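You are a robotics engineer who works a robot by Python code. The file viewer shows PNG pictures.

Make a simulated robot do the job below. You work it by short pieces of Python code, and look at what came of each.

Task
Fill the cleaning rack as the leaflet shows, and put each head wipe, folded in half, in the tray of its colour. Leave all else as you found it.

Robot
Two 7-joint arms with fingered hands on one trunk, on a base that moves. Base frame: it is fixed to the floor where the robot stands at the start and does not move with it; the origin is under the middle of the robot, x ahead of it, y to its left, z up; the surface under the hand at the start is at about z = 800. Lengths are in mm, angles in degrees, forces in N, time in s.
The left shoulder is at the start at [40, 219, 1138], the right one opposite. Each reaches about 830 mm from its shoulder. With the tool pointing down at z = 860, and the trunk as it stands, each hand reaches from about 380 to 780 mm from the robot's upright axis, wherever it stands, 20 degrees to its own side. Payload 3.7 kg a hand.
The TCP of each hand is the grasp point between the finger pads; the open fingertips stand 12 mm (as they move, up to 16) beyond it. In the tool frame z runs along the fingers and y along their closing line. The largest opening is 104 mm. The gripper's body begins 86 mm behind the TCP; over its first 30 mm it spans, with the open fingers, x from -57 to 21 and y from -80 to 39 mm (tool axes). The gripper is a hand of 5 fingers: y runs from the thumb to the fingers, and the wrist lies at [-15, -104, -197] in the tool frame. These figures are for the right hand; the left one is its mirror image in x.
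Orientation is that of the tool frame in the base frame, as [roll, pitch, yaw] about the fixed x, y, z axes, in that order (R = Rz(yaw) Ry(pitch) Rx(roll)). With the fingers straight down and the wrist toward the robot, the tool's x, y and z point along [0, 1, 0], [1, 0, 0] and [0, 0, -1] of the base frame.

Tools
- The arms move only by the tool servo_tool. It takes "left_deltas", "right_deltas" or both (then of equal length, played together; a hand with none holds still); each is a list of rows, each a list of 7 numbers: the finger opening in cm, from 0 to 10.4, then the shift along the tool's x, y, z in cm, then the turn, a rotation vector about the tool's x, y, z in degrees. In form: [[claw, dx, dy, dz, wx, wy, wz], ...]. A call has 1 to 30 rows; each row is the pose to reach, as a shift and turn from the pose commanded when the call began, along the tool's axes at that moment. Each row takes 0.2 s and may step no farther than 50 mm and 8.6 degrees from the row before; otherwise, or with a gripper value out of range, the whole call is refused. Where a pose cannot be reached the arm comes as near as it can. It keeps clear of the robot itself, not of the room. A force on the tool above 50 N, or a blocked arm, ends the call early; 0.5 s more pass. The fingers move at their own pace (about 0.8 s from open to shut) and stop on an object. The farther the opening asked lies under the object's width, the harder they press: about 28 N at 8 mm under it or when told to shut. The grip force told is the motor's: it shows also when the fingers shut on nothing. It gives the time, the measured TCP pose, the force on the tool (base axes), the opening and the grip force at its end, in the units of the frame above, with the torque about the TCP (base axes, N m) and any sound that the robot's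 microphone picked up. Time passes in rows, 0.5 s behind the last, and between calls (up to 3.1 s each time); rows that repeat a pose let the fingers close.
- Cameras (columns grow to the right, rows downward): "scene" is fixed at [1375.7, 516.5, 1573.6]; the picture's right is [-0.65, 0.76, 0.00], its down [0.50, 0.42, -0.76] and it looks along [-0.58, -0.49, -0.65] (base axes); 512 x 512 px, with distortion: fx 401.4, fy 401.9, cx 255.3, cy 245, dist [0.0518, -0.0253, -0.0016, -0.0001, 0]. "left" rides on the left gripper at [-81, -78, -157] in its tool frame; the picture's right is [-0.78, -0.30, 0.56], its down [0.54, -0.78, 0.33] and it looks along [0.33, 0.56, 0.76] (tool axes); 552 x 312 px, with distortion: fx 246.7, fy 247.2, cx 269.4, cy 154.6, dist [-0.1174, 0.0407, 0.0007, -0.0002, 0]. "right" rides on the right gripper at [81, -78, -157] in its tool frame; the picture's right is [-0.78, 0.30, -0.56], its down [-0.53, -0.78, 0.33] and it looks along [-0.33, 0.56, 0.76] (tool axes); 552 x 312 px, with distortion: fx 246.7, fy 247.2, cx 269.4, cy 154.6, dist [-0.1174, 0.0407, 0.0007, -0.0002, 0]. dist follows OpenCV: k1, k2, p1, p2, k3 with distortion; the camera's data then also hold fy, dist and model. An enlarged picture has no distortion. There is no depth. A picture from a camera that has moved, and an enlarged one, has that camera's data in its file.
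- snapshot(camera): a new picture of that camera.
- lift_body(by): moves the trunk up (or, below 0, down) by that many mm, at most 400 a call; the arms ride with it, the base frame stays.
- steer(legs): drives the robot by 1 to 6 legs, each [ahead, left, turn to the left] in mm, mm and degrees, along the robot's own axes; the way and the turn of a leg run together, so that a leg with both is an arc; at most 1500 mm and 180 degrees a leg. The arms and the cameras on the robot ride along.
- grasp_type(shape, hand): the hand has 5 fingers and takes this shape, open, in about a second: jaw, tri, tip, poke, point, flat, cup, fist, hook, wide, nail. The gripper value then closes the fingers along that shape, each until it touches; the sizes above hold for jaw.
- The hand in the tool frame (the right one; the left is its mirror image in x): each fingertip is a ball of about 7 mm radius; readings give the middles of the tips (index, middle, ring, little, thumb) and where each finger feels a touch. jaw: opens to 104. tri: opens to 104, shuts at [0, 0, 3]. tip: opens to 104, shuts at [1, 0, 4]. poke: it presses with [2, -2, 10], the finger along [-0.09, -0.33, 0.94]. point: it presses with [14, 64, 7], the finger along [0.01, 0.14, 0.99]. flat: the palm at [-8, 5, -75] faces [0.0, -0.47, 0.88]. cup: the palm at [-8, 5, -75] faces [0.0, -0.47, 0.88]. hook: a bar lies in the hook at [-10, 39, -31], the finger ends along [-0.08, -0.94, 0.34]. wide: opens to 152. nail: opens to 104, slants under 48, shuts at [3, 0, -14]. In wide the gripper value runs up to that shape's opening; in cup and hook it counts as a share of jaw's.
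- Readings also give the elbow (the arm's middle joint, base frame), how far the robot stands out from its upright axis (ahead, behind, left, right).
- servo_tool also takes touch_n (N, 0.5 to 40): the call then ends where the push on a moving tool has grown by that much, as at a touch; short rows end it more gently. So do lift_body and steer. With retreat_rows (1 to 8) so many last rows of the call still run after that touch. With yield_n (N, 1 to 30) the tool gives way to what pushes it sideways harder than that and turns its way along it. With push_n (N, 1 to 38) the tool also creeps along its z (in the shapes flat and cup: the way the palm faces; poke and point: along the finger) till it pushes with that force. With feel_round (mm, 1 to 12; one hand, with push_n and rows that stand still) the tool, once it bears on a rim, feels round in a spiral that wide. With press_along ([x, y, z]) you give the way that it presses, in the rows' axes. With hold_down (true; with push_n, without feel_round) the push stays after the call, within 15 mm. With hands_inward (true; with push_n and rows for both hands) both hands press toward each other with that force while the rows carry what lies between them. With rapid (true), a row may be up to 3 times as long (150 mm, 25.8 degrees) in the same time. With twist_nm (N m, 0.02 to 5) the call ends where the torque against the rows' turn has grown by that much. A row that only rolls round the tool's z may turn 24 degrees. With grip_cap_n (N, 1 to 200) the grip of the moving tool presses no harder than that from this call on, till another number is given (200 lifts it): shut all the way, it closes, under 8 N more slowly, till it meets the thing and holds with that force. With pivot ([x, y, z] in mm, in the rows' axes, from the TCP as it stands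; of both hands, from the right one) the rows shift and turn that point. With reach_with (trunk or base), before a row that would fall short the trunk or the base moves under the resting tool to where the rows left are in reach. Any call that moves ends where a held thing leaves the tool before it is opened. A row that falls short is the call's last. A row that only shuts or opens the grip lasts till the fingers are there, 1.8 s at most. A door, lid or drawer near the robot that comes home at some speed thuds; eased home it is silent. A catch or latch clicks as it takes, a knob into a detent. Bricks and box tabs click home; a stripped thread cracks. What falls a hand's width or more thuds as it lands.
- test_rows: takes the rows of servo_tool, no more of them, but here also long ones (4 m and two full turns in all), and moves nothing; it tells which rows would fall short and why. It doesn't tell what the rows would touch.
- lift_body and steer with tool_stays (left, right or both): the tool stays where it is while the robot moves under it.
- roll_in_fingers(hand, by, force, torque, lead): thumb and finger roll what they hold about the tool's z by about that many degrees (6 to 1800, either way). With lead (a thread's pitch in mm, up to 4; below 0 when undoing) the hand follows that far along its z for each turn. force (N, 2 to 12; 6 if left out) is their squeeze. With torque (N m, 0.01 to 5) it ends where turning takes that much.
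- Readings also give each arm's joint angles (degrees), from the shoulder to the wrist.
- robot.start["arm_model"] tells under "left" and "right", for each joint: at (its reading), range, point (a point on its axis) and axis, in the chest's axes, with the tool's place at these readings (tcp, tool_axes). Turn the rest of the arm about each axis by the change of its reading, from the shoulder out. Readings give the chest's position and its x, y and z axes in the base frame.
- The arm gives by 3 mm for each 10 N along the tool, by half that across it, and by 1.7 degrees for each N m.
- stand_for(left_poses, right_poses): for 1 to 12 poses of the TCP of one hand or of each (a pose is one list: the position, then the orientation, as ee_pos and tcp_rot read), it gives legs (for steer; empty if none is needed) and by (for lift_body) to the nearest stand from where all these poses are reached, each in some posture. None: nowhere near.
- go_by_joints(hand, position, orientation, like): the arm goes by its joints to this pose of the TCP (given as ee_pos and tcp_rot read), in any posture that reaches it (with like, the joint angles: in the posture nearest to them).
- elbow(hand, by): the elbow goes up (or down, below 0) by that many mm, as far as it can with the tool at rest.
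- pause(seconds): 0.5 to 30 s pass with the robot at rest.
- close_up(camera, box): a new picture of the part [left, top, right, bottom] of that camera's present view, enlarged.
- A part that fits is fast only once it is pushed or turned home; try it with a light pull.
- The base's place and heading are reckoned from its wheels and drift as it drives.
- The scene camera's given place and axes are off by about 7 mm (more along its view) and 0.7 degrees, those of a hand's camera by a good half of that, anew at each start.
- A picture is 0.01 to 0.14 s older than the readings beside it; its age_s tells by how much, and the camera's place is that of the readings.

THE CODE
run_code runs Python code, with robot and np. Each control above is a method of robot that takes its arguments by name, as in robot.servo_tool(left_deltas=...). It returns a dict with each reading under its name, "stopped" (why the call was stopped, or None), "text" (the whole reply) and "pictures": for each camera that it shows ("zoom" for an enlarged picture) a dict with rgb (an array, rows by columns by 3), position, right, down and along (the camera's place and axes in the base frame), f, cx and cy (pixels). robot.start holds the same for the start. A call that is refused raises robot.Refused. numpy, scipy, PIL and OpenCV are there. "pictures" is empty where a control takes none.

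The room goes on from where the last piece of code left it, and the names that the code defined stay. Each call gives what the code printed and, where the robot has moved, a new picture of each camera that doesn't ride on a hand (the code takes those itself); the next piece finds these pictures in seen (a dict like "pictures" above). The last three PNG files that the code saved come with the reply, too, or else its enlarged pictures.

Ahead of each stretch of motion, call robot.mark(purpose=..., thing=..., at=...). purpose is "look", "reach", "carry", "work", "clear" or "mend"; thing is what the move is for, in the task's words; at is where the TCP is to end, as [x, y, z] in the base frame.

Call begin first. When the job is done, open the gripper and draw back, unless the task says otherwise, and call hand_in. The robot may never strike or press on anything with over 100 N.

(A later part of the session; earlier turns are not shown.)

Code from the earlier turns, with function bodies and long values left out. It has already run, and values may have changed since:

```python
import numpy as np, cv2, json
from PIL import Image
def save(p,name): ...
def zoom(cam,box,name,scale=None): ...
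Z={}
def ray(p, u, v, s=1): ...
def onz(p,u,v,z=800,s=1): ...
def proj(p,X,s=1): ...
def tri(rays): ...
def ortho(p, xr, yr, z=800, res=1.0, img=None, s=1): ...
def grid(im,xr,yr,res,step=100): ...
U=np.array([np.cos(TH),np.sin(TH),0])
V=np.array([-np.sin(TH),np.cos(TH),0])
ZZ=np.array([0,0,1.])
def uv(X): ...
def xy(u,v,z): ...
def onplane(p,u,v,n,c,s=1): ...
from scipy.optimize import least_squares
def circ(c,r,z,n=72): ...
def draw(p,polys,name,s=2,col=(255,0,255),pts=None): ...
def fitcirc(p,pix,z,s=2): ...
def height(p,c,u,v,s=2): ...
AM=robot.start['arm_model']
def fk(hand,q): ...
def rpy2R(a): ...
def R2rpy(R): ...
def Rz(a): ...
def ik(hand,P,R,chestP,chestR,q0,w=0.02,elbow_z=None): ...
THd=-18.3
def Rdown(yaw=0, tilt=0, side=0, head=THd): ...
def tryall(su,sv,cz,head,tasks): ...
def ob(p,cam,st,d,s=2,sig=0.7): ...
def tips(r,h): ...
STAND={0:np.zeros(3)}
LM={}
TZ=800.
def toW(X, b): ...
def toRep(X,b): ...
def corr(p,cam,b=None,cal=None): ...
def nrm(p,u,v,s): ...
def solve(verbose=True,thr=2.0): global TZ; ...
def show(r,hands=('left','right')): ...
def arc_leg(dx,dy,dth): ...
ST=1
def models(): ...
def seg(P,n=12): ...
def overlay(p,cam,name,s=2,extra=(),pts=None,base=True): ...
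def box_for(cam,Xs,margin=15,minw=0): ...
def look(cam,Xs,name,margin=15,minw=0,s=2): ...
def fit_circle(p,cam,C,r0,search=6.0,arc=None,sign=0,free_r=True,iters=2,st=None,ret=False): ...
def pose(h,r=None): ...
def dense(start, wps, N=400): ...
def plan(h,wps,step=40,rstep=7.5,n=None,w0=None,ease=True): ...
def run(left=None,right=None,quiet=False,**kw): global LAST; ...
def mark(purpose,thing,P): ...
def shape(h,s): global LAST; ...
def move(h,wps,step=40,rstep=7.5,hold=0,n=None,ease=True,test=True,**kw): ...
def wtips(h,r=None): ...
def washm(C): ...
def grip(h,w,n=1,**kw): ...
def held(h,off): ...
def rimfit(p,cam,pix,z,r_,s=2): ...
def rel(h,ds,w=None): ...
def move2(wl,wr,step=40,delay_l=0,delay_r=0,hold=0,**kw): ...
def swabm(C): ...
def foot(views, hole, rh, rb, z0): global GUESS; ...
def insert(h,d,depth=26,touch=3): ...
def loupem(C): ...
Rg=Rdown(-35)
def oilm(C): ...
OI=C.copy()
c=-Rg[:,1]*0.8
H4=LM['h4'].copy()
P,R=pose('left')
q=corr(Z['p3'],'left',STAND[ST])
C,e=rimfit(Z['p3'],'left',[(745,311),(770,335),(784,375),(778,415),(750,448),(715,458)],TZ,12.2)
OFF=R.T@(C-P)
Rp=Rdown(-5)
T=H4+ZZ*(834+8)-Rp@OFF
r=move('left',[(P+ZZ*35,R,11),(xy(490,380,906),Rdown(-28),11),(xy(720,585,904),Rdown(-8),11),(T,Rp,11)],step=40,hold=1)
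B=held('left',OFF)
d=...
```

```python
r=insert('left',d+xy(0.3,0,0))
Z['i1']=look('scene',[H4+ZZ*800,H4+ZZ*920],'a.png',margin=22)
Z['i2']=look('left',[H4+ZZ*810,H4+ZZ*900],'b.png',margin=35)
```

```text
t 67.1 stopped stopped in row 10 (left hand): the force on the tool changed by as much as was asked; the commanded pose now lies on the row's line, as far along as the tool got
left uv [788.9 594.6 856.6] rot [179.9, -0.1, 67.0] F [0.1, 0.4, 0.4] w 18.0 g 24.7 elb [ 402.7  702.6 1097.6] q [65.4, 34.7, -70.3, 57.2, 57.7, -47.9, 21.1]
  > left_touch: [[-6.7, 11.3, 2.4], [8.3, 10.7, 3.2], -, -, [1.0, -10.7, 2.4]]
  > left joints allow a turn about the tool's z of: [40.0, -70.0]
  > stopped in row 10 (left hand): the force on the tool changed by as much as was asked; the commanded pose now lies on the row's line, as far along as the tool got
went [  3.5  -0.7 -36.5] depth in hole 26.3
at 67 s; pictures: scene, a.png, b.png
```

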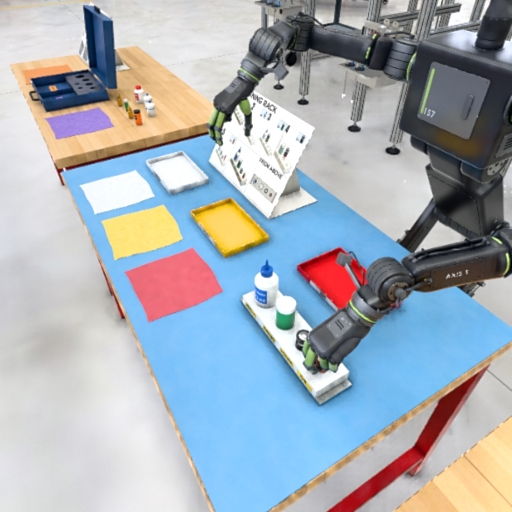

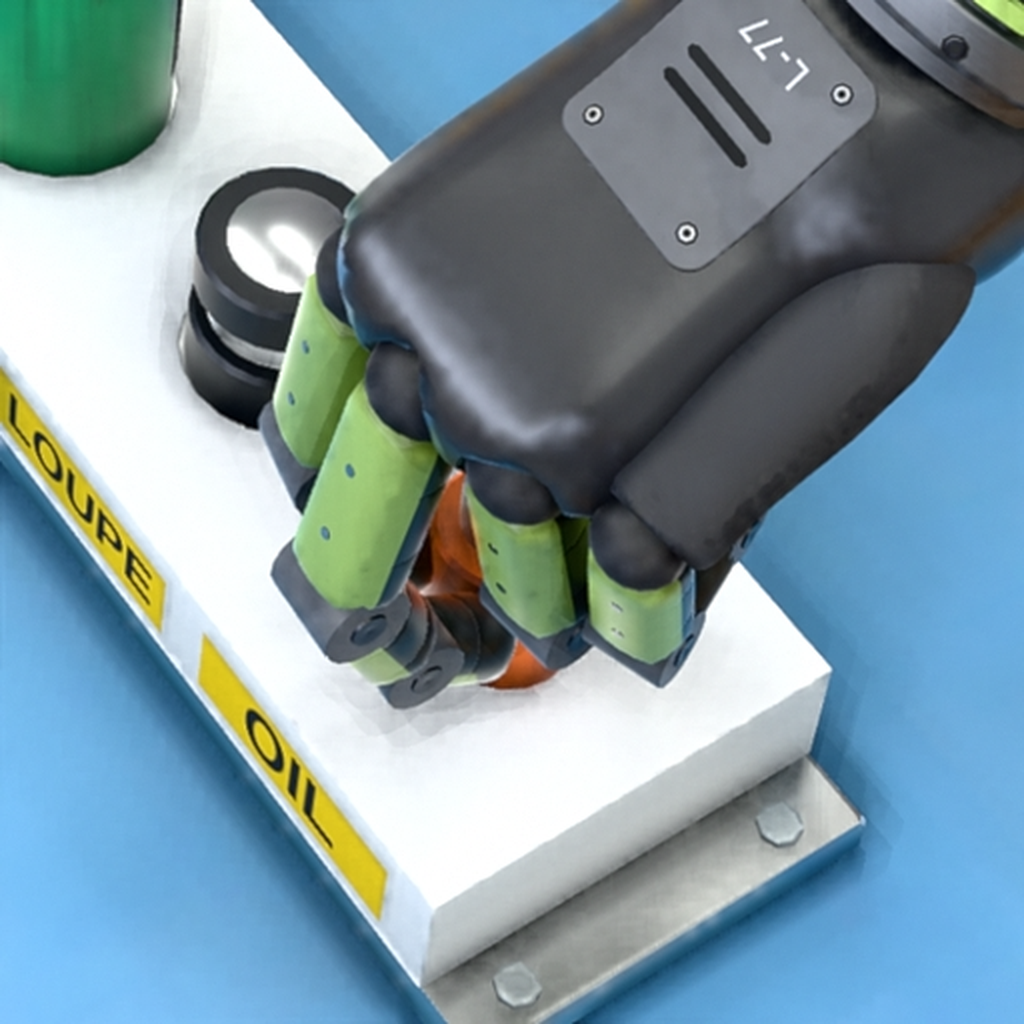

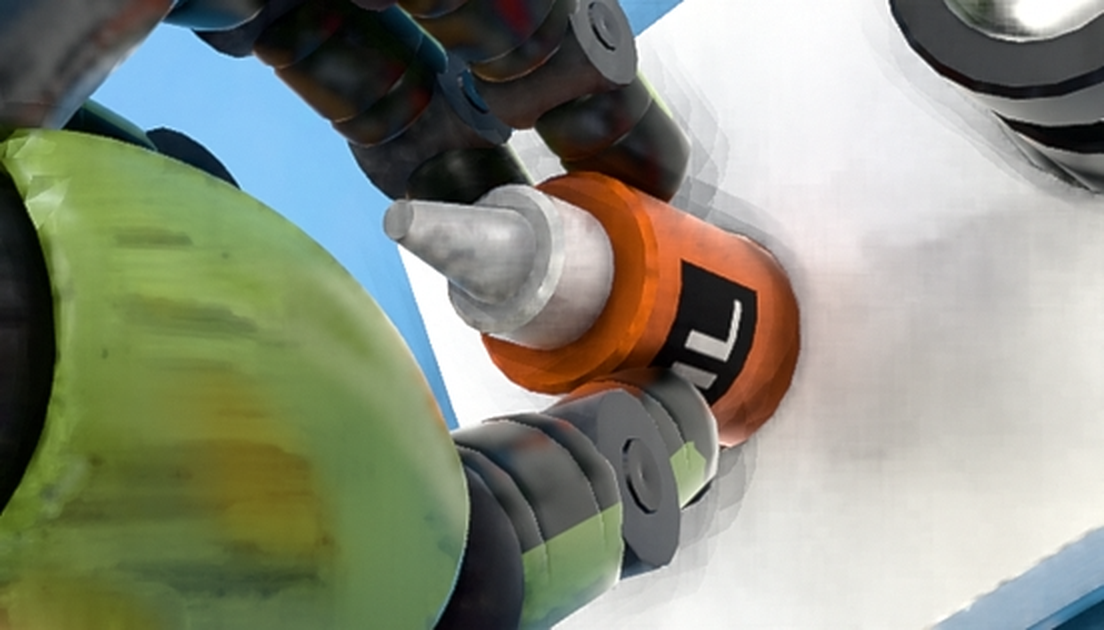

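```python
P,R=pose('left')
mark('clear','oil bottle',xy(590,510,1150))
r=grip('left',42,n=1)
Pr,Rr=pose('right')
r=move2([(P+ZZ*45,R,46),(xy(740,575,990),Rdown(-4),50),(xy(590,510,1150),Rdown(0),50)],[(xy(650,70,1135),Rdown(0),60),(xy(590,120,1150),Rdown(0),50)],step=42,delay_r=4)
print(r['stands out'])
Z['rk']=zoom('scene',[230,250,385,405],'a.png',2)
L2=robot.snapshot(camera='left')['pictures']['left']; R2=robot.snapshot(camera='right')['pictures']['right']
overlay(L2,'left','b.png',base=False); overlay(R2,'right','c.png',base=False)
```

```text
t 68.5 stopped None
left uv [788.7 594.7 856.2] rot [179.9, -0.1, 67.0] F [-0.2, 0.2, -0.7] w 41.9 g 0.0 elb [ 405.7  705.7 1095.6] q [65.4, 34.8, -70.3, 57.3, 57.7, -47.9, 21.1]
  > left_mean force: [0.27, 0.11, 0.1]
  > right_mean force: [0.12, -0.03, -0.22]
  > left joints allow a turn about the tool's z of: [40.0, -70.0]
t 71.1 stopped None
left uv [ 588.8  516.4 1150.9] rot [179.8, 0.0, 71.8] F [-0.1, -1.2, 0.9] w 48.6 g 0.0 elb [ 374.1  768.2 1214.4] q [89.9, 49.7, -60.3, 116.0, 68.7, -99.7, 58.6]
right uv [ 591.2  126.7 1149.5] rot [180.0, -0.1, 72.0] F [-0.2, 0.0, 0.4] w 48.7 g 0.2 elb [ 345.8 -142.2 1277.9] q [110.9, 52.6, -87.0, 115.2, -103.0, 85.0, -117.4]
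  > left joints allow a turn about the tool's z of: [170.0, -140.0]
  > right joints allow a turn about the tool's z of: [150.0, -40.0]
  world left [ 589.4  511.8 1150.9] err [-0.6  1.8  0.9]
  world right [ 590.   122.1 1149.5] err [-0.   2.1 -0.5]
[545.0, 313.0, 524.0, 524.0]
at 71 s; pictures: scene, a.png, b.png, c.png
```

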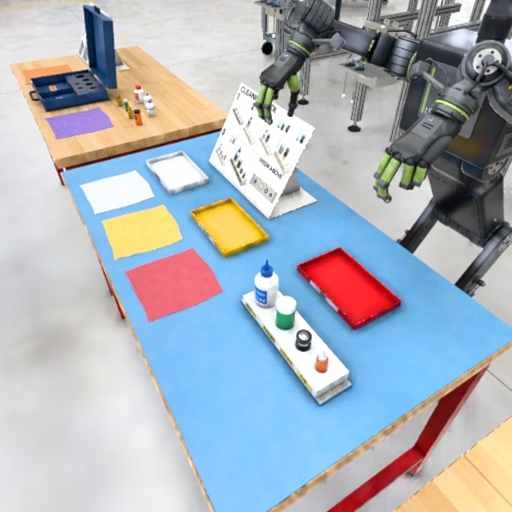

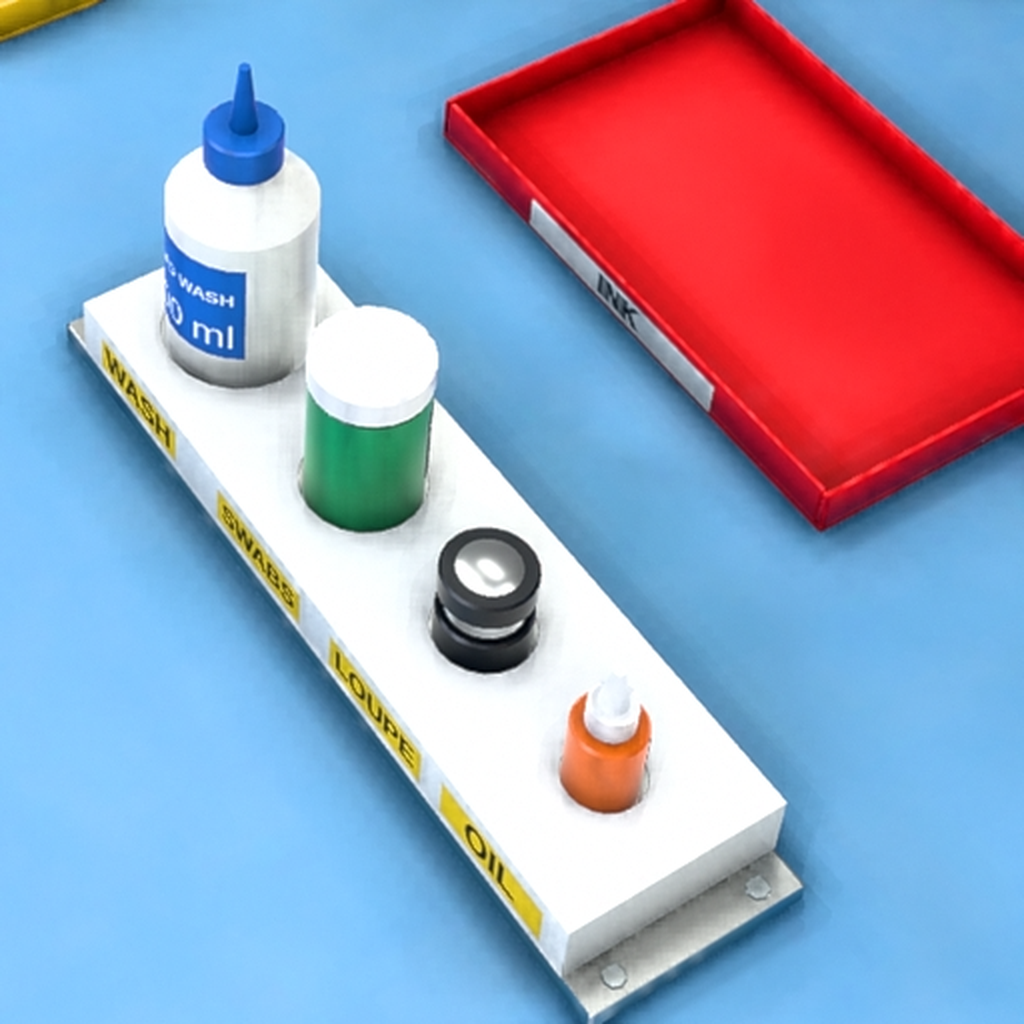

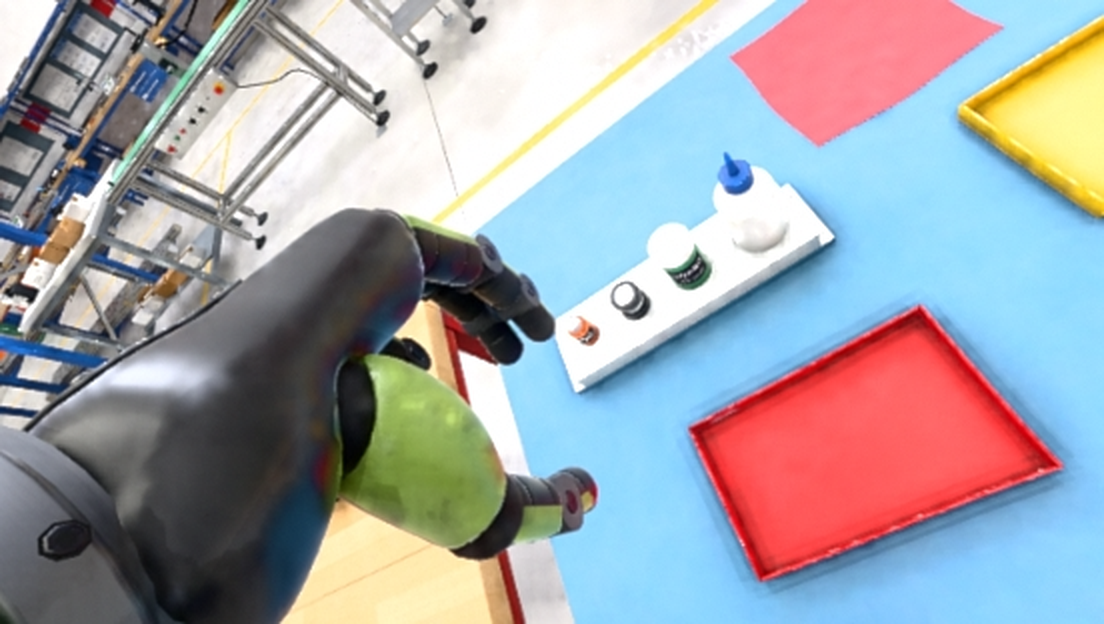

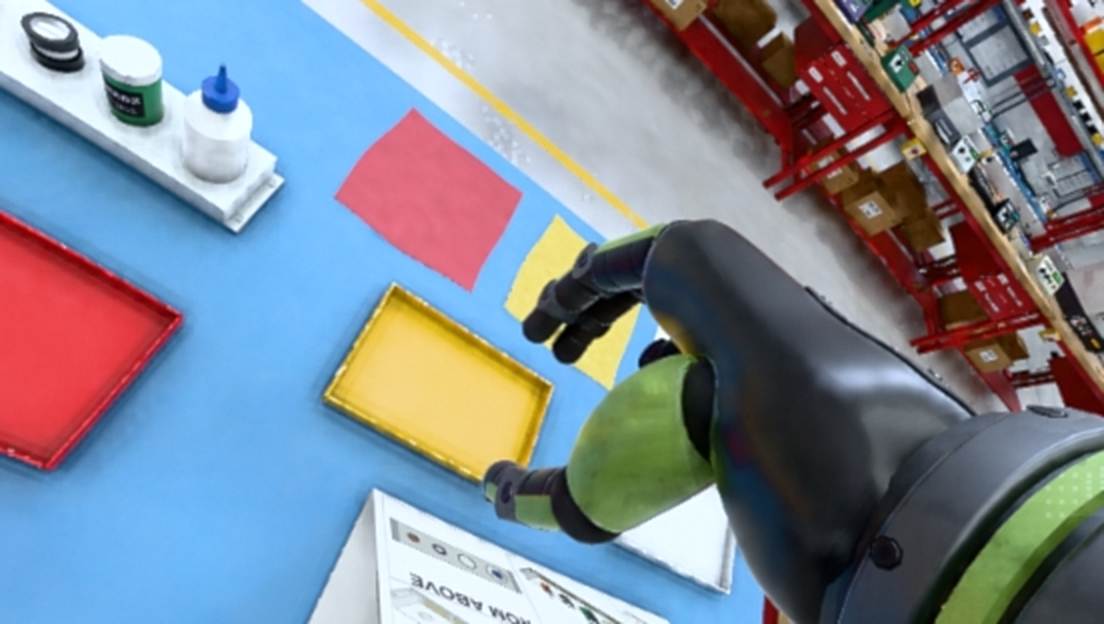

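```python
q=corr(Z['k3'],'scene')
for v_ in (-2278,-2500,-2757): print('plate',uv(onplane(q,450,142,V,v_,2)),uv(onplane(q,570,178,V,v_,2)))
print('cart wheel',uv(onz(q,665,515,0,2)),'cart top',uv(onz(q,463,0,850,2)))
q=corr(Z['h'],'scene')
for z in (800,830,860): print('right table',z,[uv(onz(q,*w,z=z,s=2)) for w in [(6,392),(762,273),(268,962)]])
Z['fl']=zoom('scene',[0,0,300,300],'a.png',2)
Z['fl2']=zoom('scene',[250,0,512,262],'b.png',2)
qq=corr(Z['fl'],'scene')
path=np.array([xy(115,320,0),xy(-330,0,0),xy(-330,-1900,0)]+[xy(700-1030*np.cos(a),-1900-1030*np.sin(a),0) for a in np.linspace(0,np.pi,19)]+[xy(1730,-500,0)])
draw(qq,[path,path+ZZ*1100],'a.png')
```

```text
plate [ -788.8 -2278.    889.6] [ -982.8 -2278.    826.7]
plate [ -922.6 -2500.    842.8] [-1130.1 -2500.    775.5]
plate [-1077.6 -2757.    788.5] [-1300.6 -2757.    716.2]
cart wheel [-1832.1 -3190.4     0. ] cart top [-1561.3 -3510.6   850. ]
right table 800 [array([ 1071.8, -1963.4,   800. ]), array([  313.6, -1957.4,   800. ]), array([1077.6, -655.6,  800. ])]
right table 830 [array([ 1074.4, -1850.4,   830. ]), array([  345.9, -1844.5,   830. ]), array([1080. , -593.9,  830. ])]
right table 860 [array([ 1077. , -1737.3,   860. ]), array([  378.3, -1731.7,   860. ]), array([1082.4, -532.1,  860. ])]
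at 71 s; pictures: b.png, a.png
```

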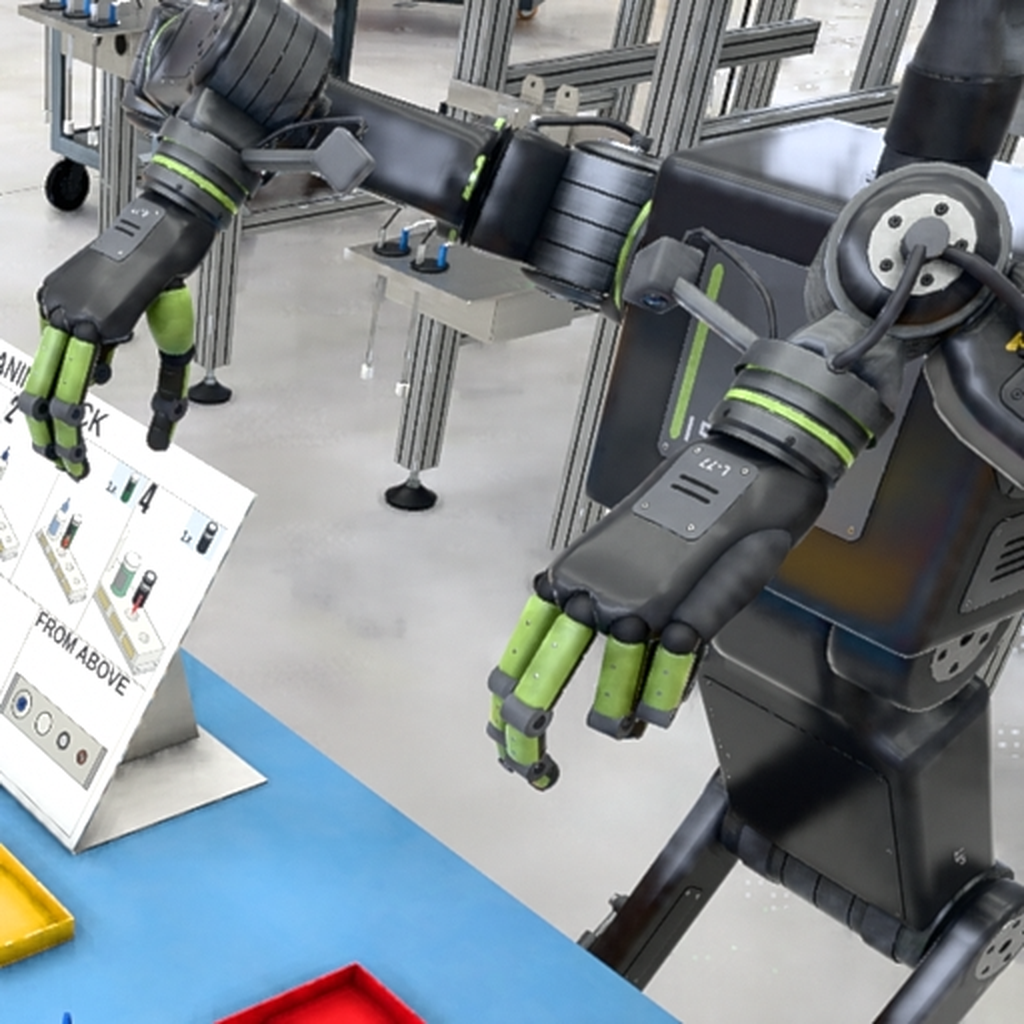

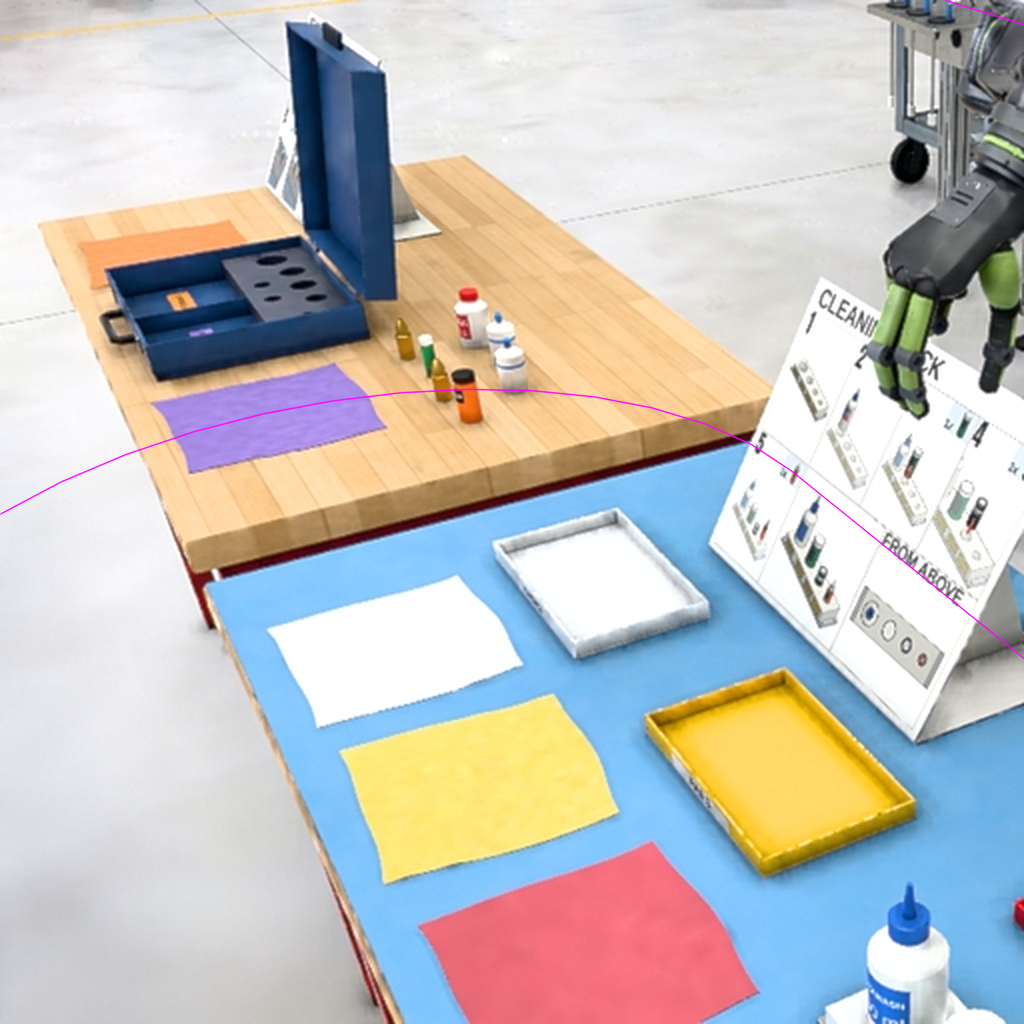

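```python
mark('reach','white head wipe',xy(940,-330,815))
r=robot.steer(legs=[[-385,-400,0],[0,-1500,0],[0,-370,0]]); LAST=r; show(r)
print(r['robot x, y, heading'],uv(np.array(r['chest position'])))
L3=robot.snapshot(camera='left')['pictures']['left']; R3=robot.snapshot(camera='right')['pictures']['right']
path=np.array([xy(700-970*np.cos(a),-1950-970*np.sin(a),0) for a in np.linspace(0,np.pi,37)])
outer=np.array([xy(700-1400*np.cos(a),-1950-1400*np.sin(a),0) for a in np.linspace(0.3,np.pi,37)])
tab=np.array([xy(316,-1960,800),xy(1075,-1960,800)])
overlay(L3,'left','b.png',base=False,extra=[tab]); overlay(R3,'right','c.png',base=False,extra=[path,outer,tab])
```

```text
t 84.7 stopped None
left uv [  158.4 -1813.2  1150.5] rot [180.0, 0.0, 69.8] F [0.4, -0.6, -0.3] w 48.6 g 0.1 elb [  -48.2 -1553.   1212.4] q [89.8, 49.7, -60.3, 115.9, 68.8, -99.6, 58.5]
right uv [  145.9 -2201.7  1150.5] rot [180.0, -0.1, 69.9] F [0.1, -0.1, 0.1] w 48.7 g 0.1 elb [ -106.9 -2459.   1280.4] q [110.9, 52.6, -87.0, 115.1, -102.9, 85.0, -117.4]
[-935.8, -1786.7, -20.4] [ -322.  -1992.9  1203.9]
at 85 s; pictures: scene, b.png, c.png
```

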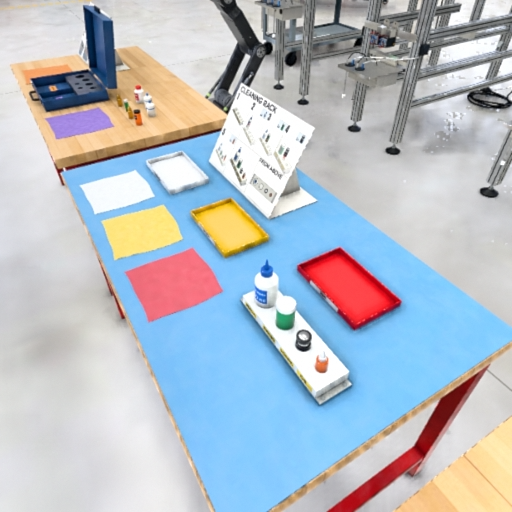

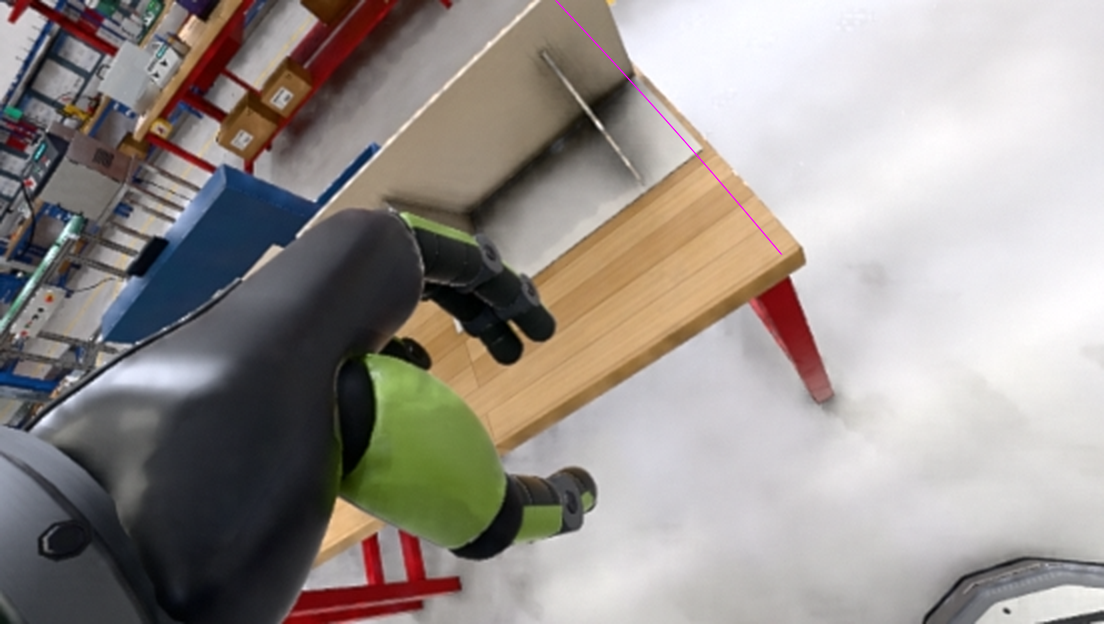

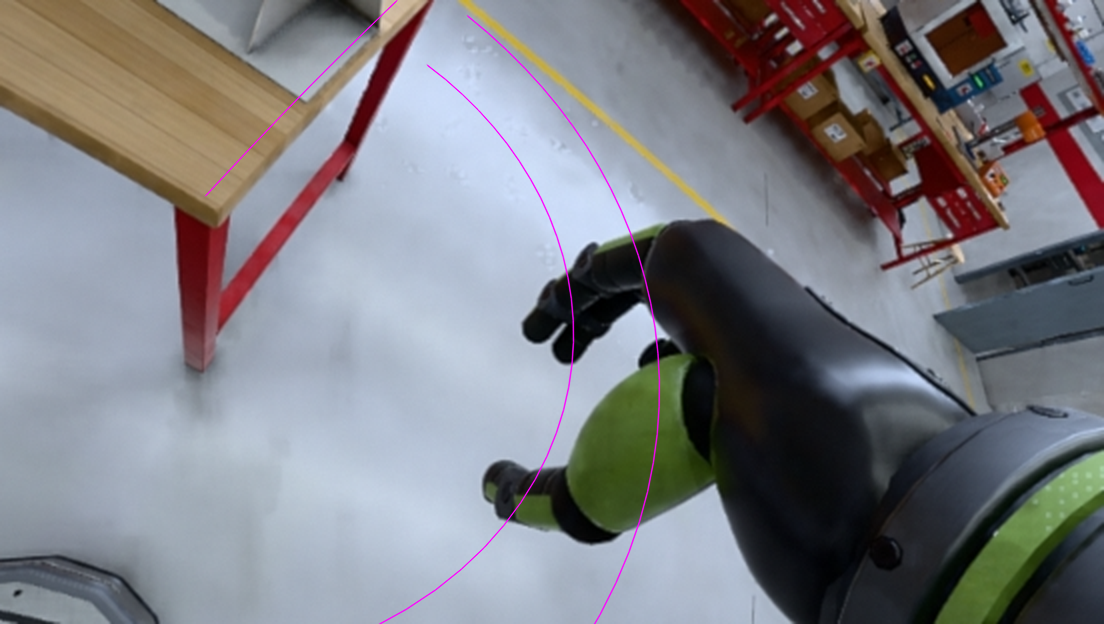

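```python
r=robot.steer(legs=[[0,-1068,60.7],[0,-1068,60.7],[0,-1068,60.7],[0,-1450,0]]); LAST=r; show(r)
print(r['robot x, y, heading'],uv(np.array(r['chest position'])))
STAND[2]=STAND[1].copy(); ST=2
L4=robot.snapshot(camera='left')['pictures']['left']; R4=robot.snapshot(camera='right')['pictures']['right']
def wipe(c): return np.array([LM[c+k] for k in ('FL','FR','NR','NL','FL')])
overlay(L4,'left','b.png',extra=[wipe(c) for c in 'wyr']); overlay(R4,'right','c.png',extra=[wipe(c) for c in 'wyr'])
```

```text
t 109.3 stopped None
left uv [1276.3 -787.4 1150.7] rot [-180.0, -0.1, -108.1] F [0.4, 0.4, 0.4] w 48.6 g 0.1 elb [ 1491.9 -1040.5  1213.1] q [89.8, 49.7, -60.3, 115.9, 68.8, -99.6, 58.5]
right uv [1273.8 -395.2 1150.7] rot [180.0, -0.2, -108.1] F [-0.4, 0.6, 0.4] w 48.7 g 0.1 elb [1520.5 -130.2 1280.8] q [110.9, 52.6, -87.0, 115.1, -102.9, 85.0, -117.4]
  > cut short: leg 1, 2, 3
[1474.7, -1108.9, 161.6] [1749.9 -588.7 1204.9]
at 109 s; pictures: scene, b.png, c.png
```

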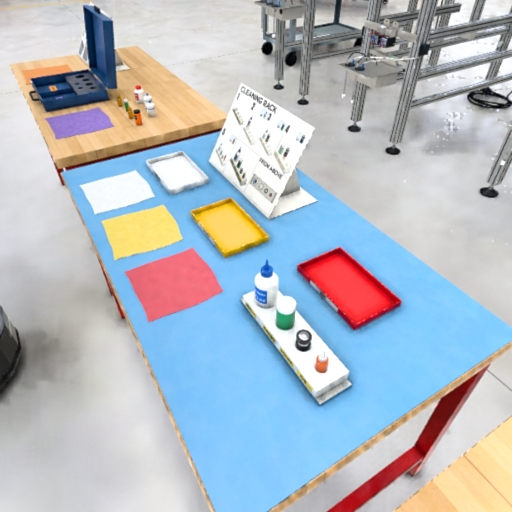

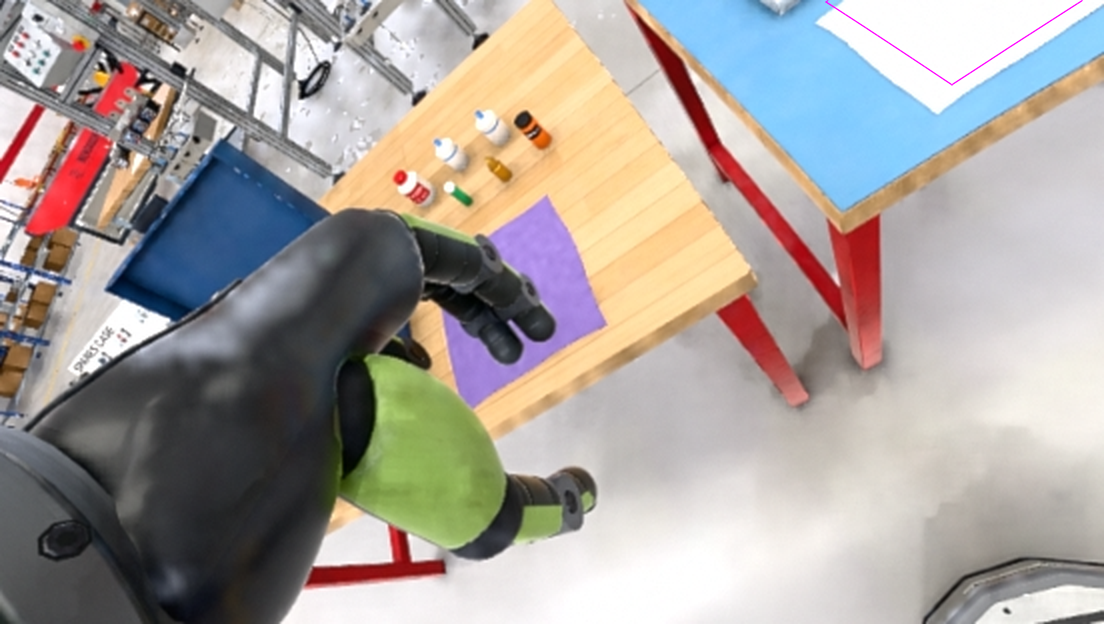

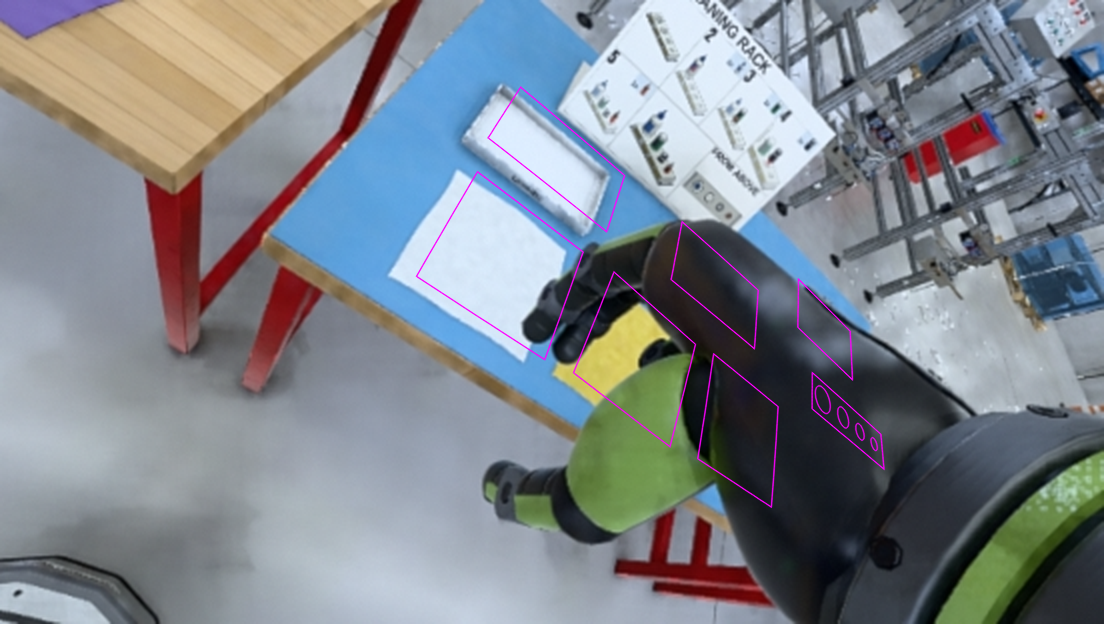

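```python
def reg(views,st):
    # quick planar registration of a stand from (pic,cam,{name:pix})
    def f(b):
        res=[]
        for p,cam,d in views:
            q=corr(p,cam,b)
            for k,w in d.items():
                o,dd=ray(q,*w,2); res+=list(np.cross(LM[k]-o,dd))
        return np.array(res)
    s=least_squares(f,STAND[st],loss='soft_l1',f_scale=1.5); STAND[st]=s.x
    with np.printoptions(precision=2): print('stand',st,s.x,'res',np.linalg.norm(s.fun.reshape(-1,3),axis=1))
reg([(L4,'left',dict(wFR=(938,113),wNR=(815,22))),(R4,'right',dict(wFR=(388,274),wNR=(458,169),wFL=(526,361),yFR=(553,373),wtNR=(503,85),wtFR=(463,139),wtNL=(609,176)))],2)
cpos=toW(LAST['chest position'],STAND[2]); print('chest',uv(cpos),'heading',LAST['robot x, y, heading'][2]+STAND[2][2]-THd)
q=corr(L4,'left',STAND[2]); print('leg',[uv(onz(q,*w,0,2)) for w in [(866,369),(882,360),(852,350)]],'corner',uv(onz(q,841,213,800,2)))
print('base outline',[uv(onz(q,*w,z,2))-uv(cpos) for w in [(1035,557),(965,575),(925,620)] for z in (150,250)])
def Rf(side,yaw=0,tilt=0): return Rdown(yaw,tilt,side,head=THd+180)
print(uv(Rf(15)[:,2]),uv(Rf(0)[:,0]))
q0={h:np.array(LAST[h+'_joint angles']) for h in AM}
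def two(nm,u,v,z,hw=78,tilt=0): return [(nm,'left',(u,v-hw,z),Rf(-15,0,tilt)),(nm,'right',(u,v+hw,z),Rf(15,0,tilt))]
for st in [(1350,-315,1130)]:
    print(st); tryall(*st,THd+180,two('pinch',938,-328,811)+two('up',938,-328,940)+two('over',780,-325,915)+two('down',672,-325,828)+two('down-15',672,-325,828,tilt=-15))
```

```text
stand 2 [-17.16  26.48   0.15] res [ 0.61  1.11  0.97  2.48  4.33  2.93  4.29 10.33  5.91]
chest [1727.4 -566.1 1204.9] heading 180.0519545416721
leg [array([1054. , -537.2,    0. ]), array([1052.9, -497.3,    0. ]), array([1000. , -537.7,    0. ])] corner [1078.3 -558.5  800. ]
base outline [array([ -255.6,    48.7, -1054.9]), array([-267.9,   34. , -954.9]), array([ -260.2,   -53.9, -1054.9]), array([-272.1,  -59.7, -954.9]), array([ -218.1,  -148.7, -1054.9]), array([-233.7, -146.2, -954.9])]
[-0.  -0.3 -1. ] [-0. -1.  0.]
(1350, -315, 1130)
pinch    left err 0.0 0.0 [ 50.3  46.6 -74.8 127.3  26.3 -73.1  85. ] elbow [1130.3 -751.3  986.8] wrist [1042.4 -471.5  997.6]
pinch    right err 0.0 0.0 [  69.4   42.4  -96.5  125.9 -152.8   70.   -79.6] elbow [1081.  103. 1042.] wrist [1042.4 -184.4  997.7]
up       left err 0.0 0.0 [ 67.5  46.1 -66.2 133.8  48.5 -87.   84.6] elbow [1093.7 -750.  1049.4] wrist [1042.4 -471.6 1126.6]
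up       right err 0.0 0.0 [  89.2   43.5  -90.2  132.3 -128.6   77.2  -81.7] elbow [1068.5  107.8 1127.7] wrist [1042.4 -184.4 1126.6]
over     left err 0.0 0.0 [ 70.   34.9 -67.8  97.1  50.1 -71.   64.1] elbow [1055.3 -700.5 1045.7] wrist [ 884.4 -468.6 1101.6]
over     right err 0.0 0.0 [  87.1   34.4  -91.5   96.2 -122.7   59.8 -104.1] elbow [1039.9   66.9 1116.9] wrist [ 884.4 -181.4 1101.6]
down     left err 0.0 0.0 [ 68.4  19.6 -70.1  58.3  53.3 -51.8  45. ] elbow [1025.9 -622.8 1025.5] wrist [ 776.5 -468.6 1014.6]
down     right err 0.0 0.0 [  78.9   18.4  -92.7   57.1 -114.5   43.1 -125.9] elbow [1011.   -14.6 1071.3] wrist [ 776.5 -181.5 1014.6]
down-15  left err 0.0 0.0 [ 74.5   7.  -65.1  30.5  66.5 -62.5  26.3] elbow [1004.5 -554.9 1054.8] wrist [ 724.7 -468.6 1035.3]
down-15  right err 0.1 0.0 [  79.2    5.1  -83.8   27.9  -96.6   57.5 -151.5] elbow [ 999.9  -87.4 1074.1] wrist [ 724.7 -181.5 1035.3]
at 109 s; pictures: none, as the robot has not moved
```

```python
def drive_to(u,v,head=180):
    global LAST
    b=STAND[ST]; c=toW(LAST['chest position'],b); ax=np.array(LAST['chest axes'])[0]; h=np.degrees(np.arctan2(ax[1],ax[0]))+b[2]
    d=Rz(h).T@(xy(u,v,0)-c); dth=(THd+head-h+180)%360-180
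    if abs(dth)<0.7: dth=0
    leg=arc_leg(float(d[0]),float(d[1]),float(dth)); print('leg',leg)
    LAST=robot.steer(legs=[leg]); show(LAST); print('chest',uv(toW(LAST['chest position'],b)),LAST['robot x, y, heading'])
drive_to(1355,-305)
STAND[3]=STAND[2].copy(); ST=3
shape('left','tip'); shape('right','tip')
L5=robot.snapshot(camera='left')['pictures']['left']; R5=robot.snapshot(camera='right')['pictures']['right']
overlay(L5,'left','b.png',extra=[wipe(c) for c in 'wyr']); overlay(R5,'right','c.png',extra=[wipe(c) for c in 'wyr'])
```

```text
leg [372.1949337688424, -261.37281806786075, 0.0]
t 112.6 stopped None
left uv [ 902.9 -527.8 1150. ] rot [-179.9, 0.0, -108.1] F [-0.6, 0.1, 0.7] w 48.6 g 0.1 elb [1120.8 -777.8 1215.9] q [89.8, 49.7, -60.3, 115.9, 68.8, -99.6, 58.5]
right uv [ 900.6 -137.4 1149.5] rot [180.0, -0.1, -108.0] F [-0.2, 1.2, -0.4] w 48.7 g 0.0 elb [1147.   129.8 1278.6] q [110.9, 52.6, -87.0, 115.2, -102.9, 85.0, -117.4]
chest [1353.9 -307.3 1204.1] [1203.3, -744.5, 161.6]
left tip 99.0 [[-2.3, 57.3, 3.0], [8.7, -3.0, -45.3], [24.3, -6.3, -56.0], [37.6, -7.8, -62.7], [0.1, -59.6, 1.9]]
right tip 97.4 [[0.5, 58.1, 1.7], [-9.4, -2.6, -44.5], [-23.9, -7.1, -55.9], [-37.4, -8.4, -60.9], [0.0, -59.4, 2.4]]
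at 116 s; pictures: scene, b.png, c.png
```

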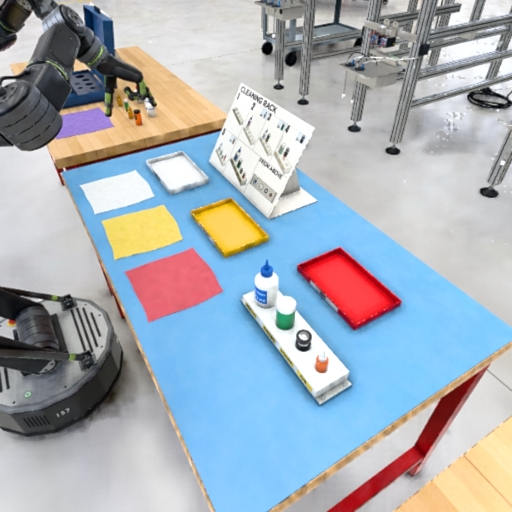

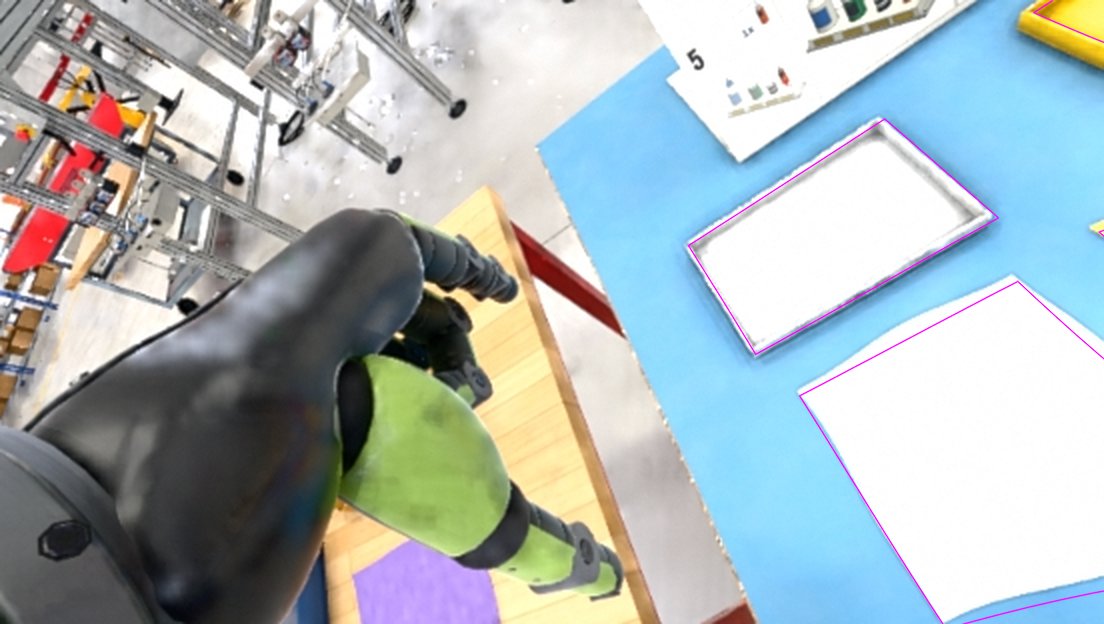

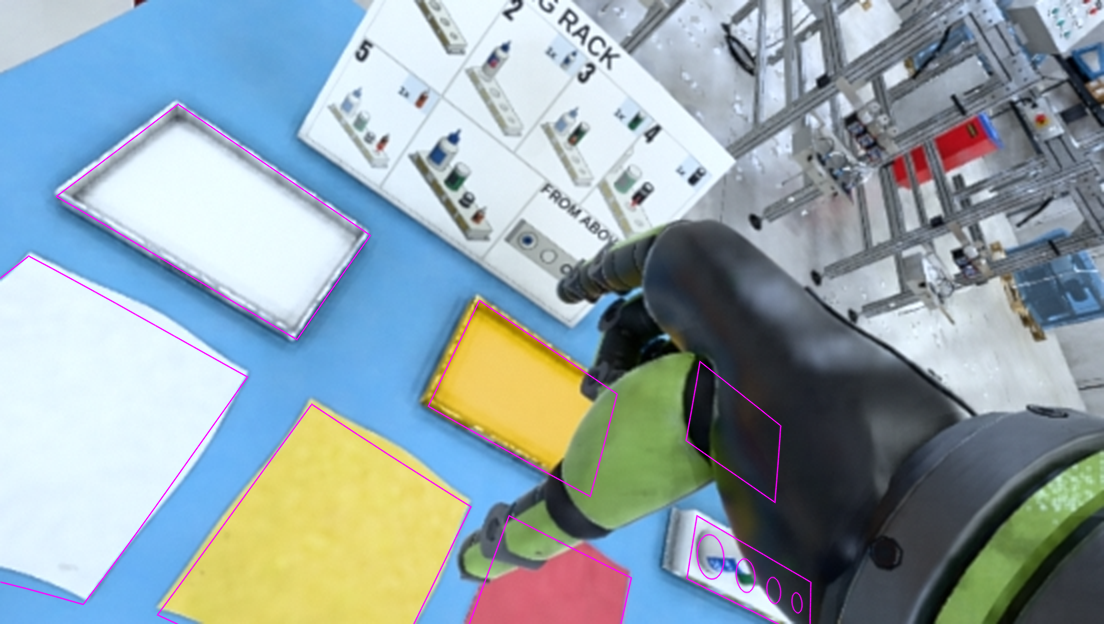

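```python
ob(L5,'left',3,dict(wNR=(799,395),wNL=(1013,275),wFR=(943,622),wtNR=(687,245),wtNL=(881,118),wtFL=(994,216),wtFR=(754,350),yNR=(1090,228)),sig=1.2)
ob(R5,'right',3,dict(wNR=(30,253),wNL=(247,375),wFL=(84,602),yNR=(311,400),yNL=(469,504),yFR=(157,610),wtNR=(177,102),wtFR=(56,192),wtNL=(367,232),wtFL=(293,336),ytNR=(475,296),ytFR=(422,400)),sig=1.2)
del STAND[2]
solve(thr=2.5)
for k in sorted(LM):
    if k[0] in 'wyr': print(k,uv(LM[k]),end='; ')
def orthouv(p,cam,ur,vr,z=None,res=0.5,st=None):
    # as the robot in the front aisle sees it: up = -u, right = +v
    q=corr(p,cam,STAND[ST if st is None else st]); z=TZ+1.5 if z is None else z
    us=np.arange(ur[0],ur[1],res); vs=np.arange(vr[0],vr[1],res); VV,UU=np.meshgrid(vs,us)
    P=UU.reshape(-1,1)*U+VV.reshape(-1,1)*V+z*ZZ; w=proj(q,P).astype(np.float32)
    c=(P-q['position'])@np.array([q['right'],q['down'],q['along']]).T
    w[(c[:,2]<=1)|(np.hypot(c[:,0],c[:,1])>1.7*c[:,2])]=-10
    return cv2.remap(np.asarray(p['rgb']).astype(np.uint8),w[:,0].reshape(UU.shape),w[:,1].reshape(UU.shape),cv2.INTER_CUBIC)
def griduv(im,ur,vr,res,step=50):
    im=im.copy(); ov=im.copy()
    for x in np.arange(np.ceil(ur[0]/step)*step,ur[1],step):
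        r_=int(round((x-ur[0])/res)); cv2.line(ov,(0,r_),(im.shape[1],r_),(0,0,0),1); cv2.putText(im,str(int(x)),(2,r_-2),0,0.45,(0,0,0),1); cv2.putText(ov,str(int(x)),(2,r_-2),0,0.45,(0,0,0),1)
    for y in np.arange(np.ceil(vr[0]/step)*step,vr[1],step):
        c=int(round((y-vr[0])/res)); cv2.line(ov,(c,0),(c,im.shape[0]),(0,0,0),1); cv2.putText(im,str(int(y)),(c+2,12),0,0.45,(0,0,0),1); cv2.putText(ov,str(int(y)),(c+2,12),0,0.45,(0,0,0),1)
    return cv2.addWeighted(im,0.6,ov,0.4,0)
def top(p,cam,ur,vr,name,z=None,res=0.5):
    im=orthouv(p,cam,ur,vr,z,res); Image.fromarray(griduv(im,ur,vr,res)).save(name); return im
ur=(800,1090);vr=(-470,310)
im=top(Z['e'],'scene',ur,vr,'a.png',res=0.6)
top(R5,'right',ur,vr,'b.png',res=0.6);
def outline(im,ur,vr,res,seed,thr=60):
    r0=int((seed[0]-ur[0])/res); c0=int((seed[1]-vr[0])/res); col=np.median(im[r0-8:r0+8,c0-8:c0+8].reshape(-1,3),0)
    m=(np.linalg.norm(im.astype(float)-col,axis=2)<thr).astype(np.uint8); n,lab=cv2.connectedComponents(m); return lab==lab[r0,c0]
WI={}
for c,seed in dict(w=(940,-330),y=(940,-80),r=(940,170)).items():
    m=outline(im,ur,vr,0.6,seed,70); rr,cc=np.nonzero(m); uu=ur[0]+rr*0.6; vv=vr[0]+cc*0.6; print('\n',c,'centroid',uu.mean().round(1),vv.mean().round(1),'side',np.sqrt(m.sum()*0.36).round(1))
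    WI[c]=(uu.mean(),vv.mean())
    for dv in (-78,-40,0,40,78):
        s=np.abs(vv-vv.mean()-dv)<1; print('   dv',dv,uu[s].min().round(1),uu[s].max().round(1),'mid',((uu[s].min()+uu[s].max())/2).round(1))
    s=np.abs(uu-uu.mean())<1; print('   v range at the middle',vv[s].min().round(1),vv[s].max().round(1))
```

```text
{'scene': array([-0.13,  1.76, 10.47, -0.21, -0.05,  0.31]), 'left': array([ 1.5 ,  0.19,  6.95, -0.1 , -0.09, -0.17]), 'right': array([-1.18,  0.01, -3.52,  0.06,  0.06,  0.08])} TZ 799.4 {0: array([0., 0., 0.]), 1: array([-1.97, -4.67, -0.3 ]), 3: array([-12.44,  28.71,  -0.01])}
res ('right', 1, 'rFL', array([-2.1, -1.7]))
res ('right', 1, 'rFR', array([ 1.1, -2.7]))
res ('left', 3, 'wNL', array([0.8, 2.6]))
res ('right', 3, 'ytFR', array([3.7, 2. ]))
rFL [1046.4  267.9  800.8]; rFR [1043.4   72.3  800.6]; rNL [849.2 272.7 800.8]; rNR [845.2  76.6 801.1]; rtFL [647.2 537.9 819.2]; rtFR [642.3 308.4 819.1]; rtNL [502.2 542.5 819.7]; rtNR [499.4 312.1 819.6]; wFL [1042.  -230.5  801.4]; wFR [1041.1 -426.4  800.9]; wNL [ 843.3 -229.4  801.4]; wNR [ 843.3 -426.7  801.3]; washcap [ 720.  -142.   926.9]; washtip [ 720.1 -141.9  955. ]; wtFL [ 794.7 -212.9  819.3]; wtFR [ 793.5 -441.4  819.9]; wtNL [ 650.2 -211.7  819.5]; wtNR [ 649.  -441.3  819.6]; yFL [1051.8   10.4  800.8]; yFR [1034.4 -184.4  801. ]; yNL [855.   29.  801.9]; yNR [ 836.2 -167.5  800.9]; ytFL [786.7 164.2 819.4]; ytFR [786.  -66.8 818.7]; ytNL [642.3 163.8 820.6]; ytNR [639.6 -67.6 818.4]; 
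 w centroid 939.8 -327.4 side 200.0
   dv -78 842.6 1040.0 mid 941.3
   dv -40 839.6 1039.4 mid 939.5
   dv 0 835.4 1040.0 mid 937.7
   dv 40 838.4 1038.2 mid 938.3
   dv 78 843.2 1040.0 mid 941.6
   v range at the middle -427.4 -224.6

 y centroid 941.6 -76.4 side 198.8
   dv -78 838.4 1034.0 mid 936.2
   dv -40 839.0 1038.2 mid 938.6
   dv 0 838.4 1041.2 mid 939.8
   dv 40 843.2 1043.0 mid 943.1
   dv 78 851.6 1049.6 mid 950.6
   v range at the middle -176.6 26.8

 r centroid 943.3 173.9 side 199.1
   dv -78 845.6 1041.2 mid 943.4
   dv -40 843.2 1041.8 mid 942.5
   dv 0 840.2 1043.0 mid 941.6
   dv 40 842.6 1041.8 mid 942.2
   dv 78 848.6 1044.8 mid 946.7
   v range at the middle 74.2 276.4
at 116 s; pictures: a.png, b.png
```

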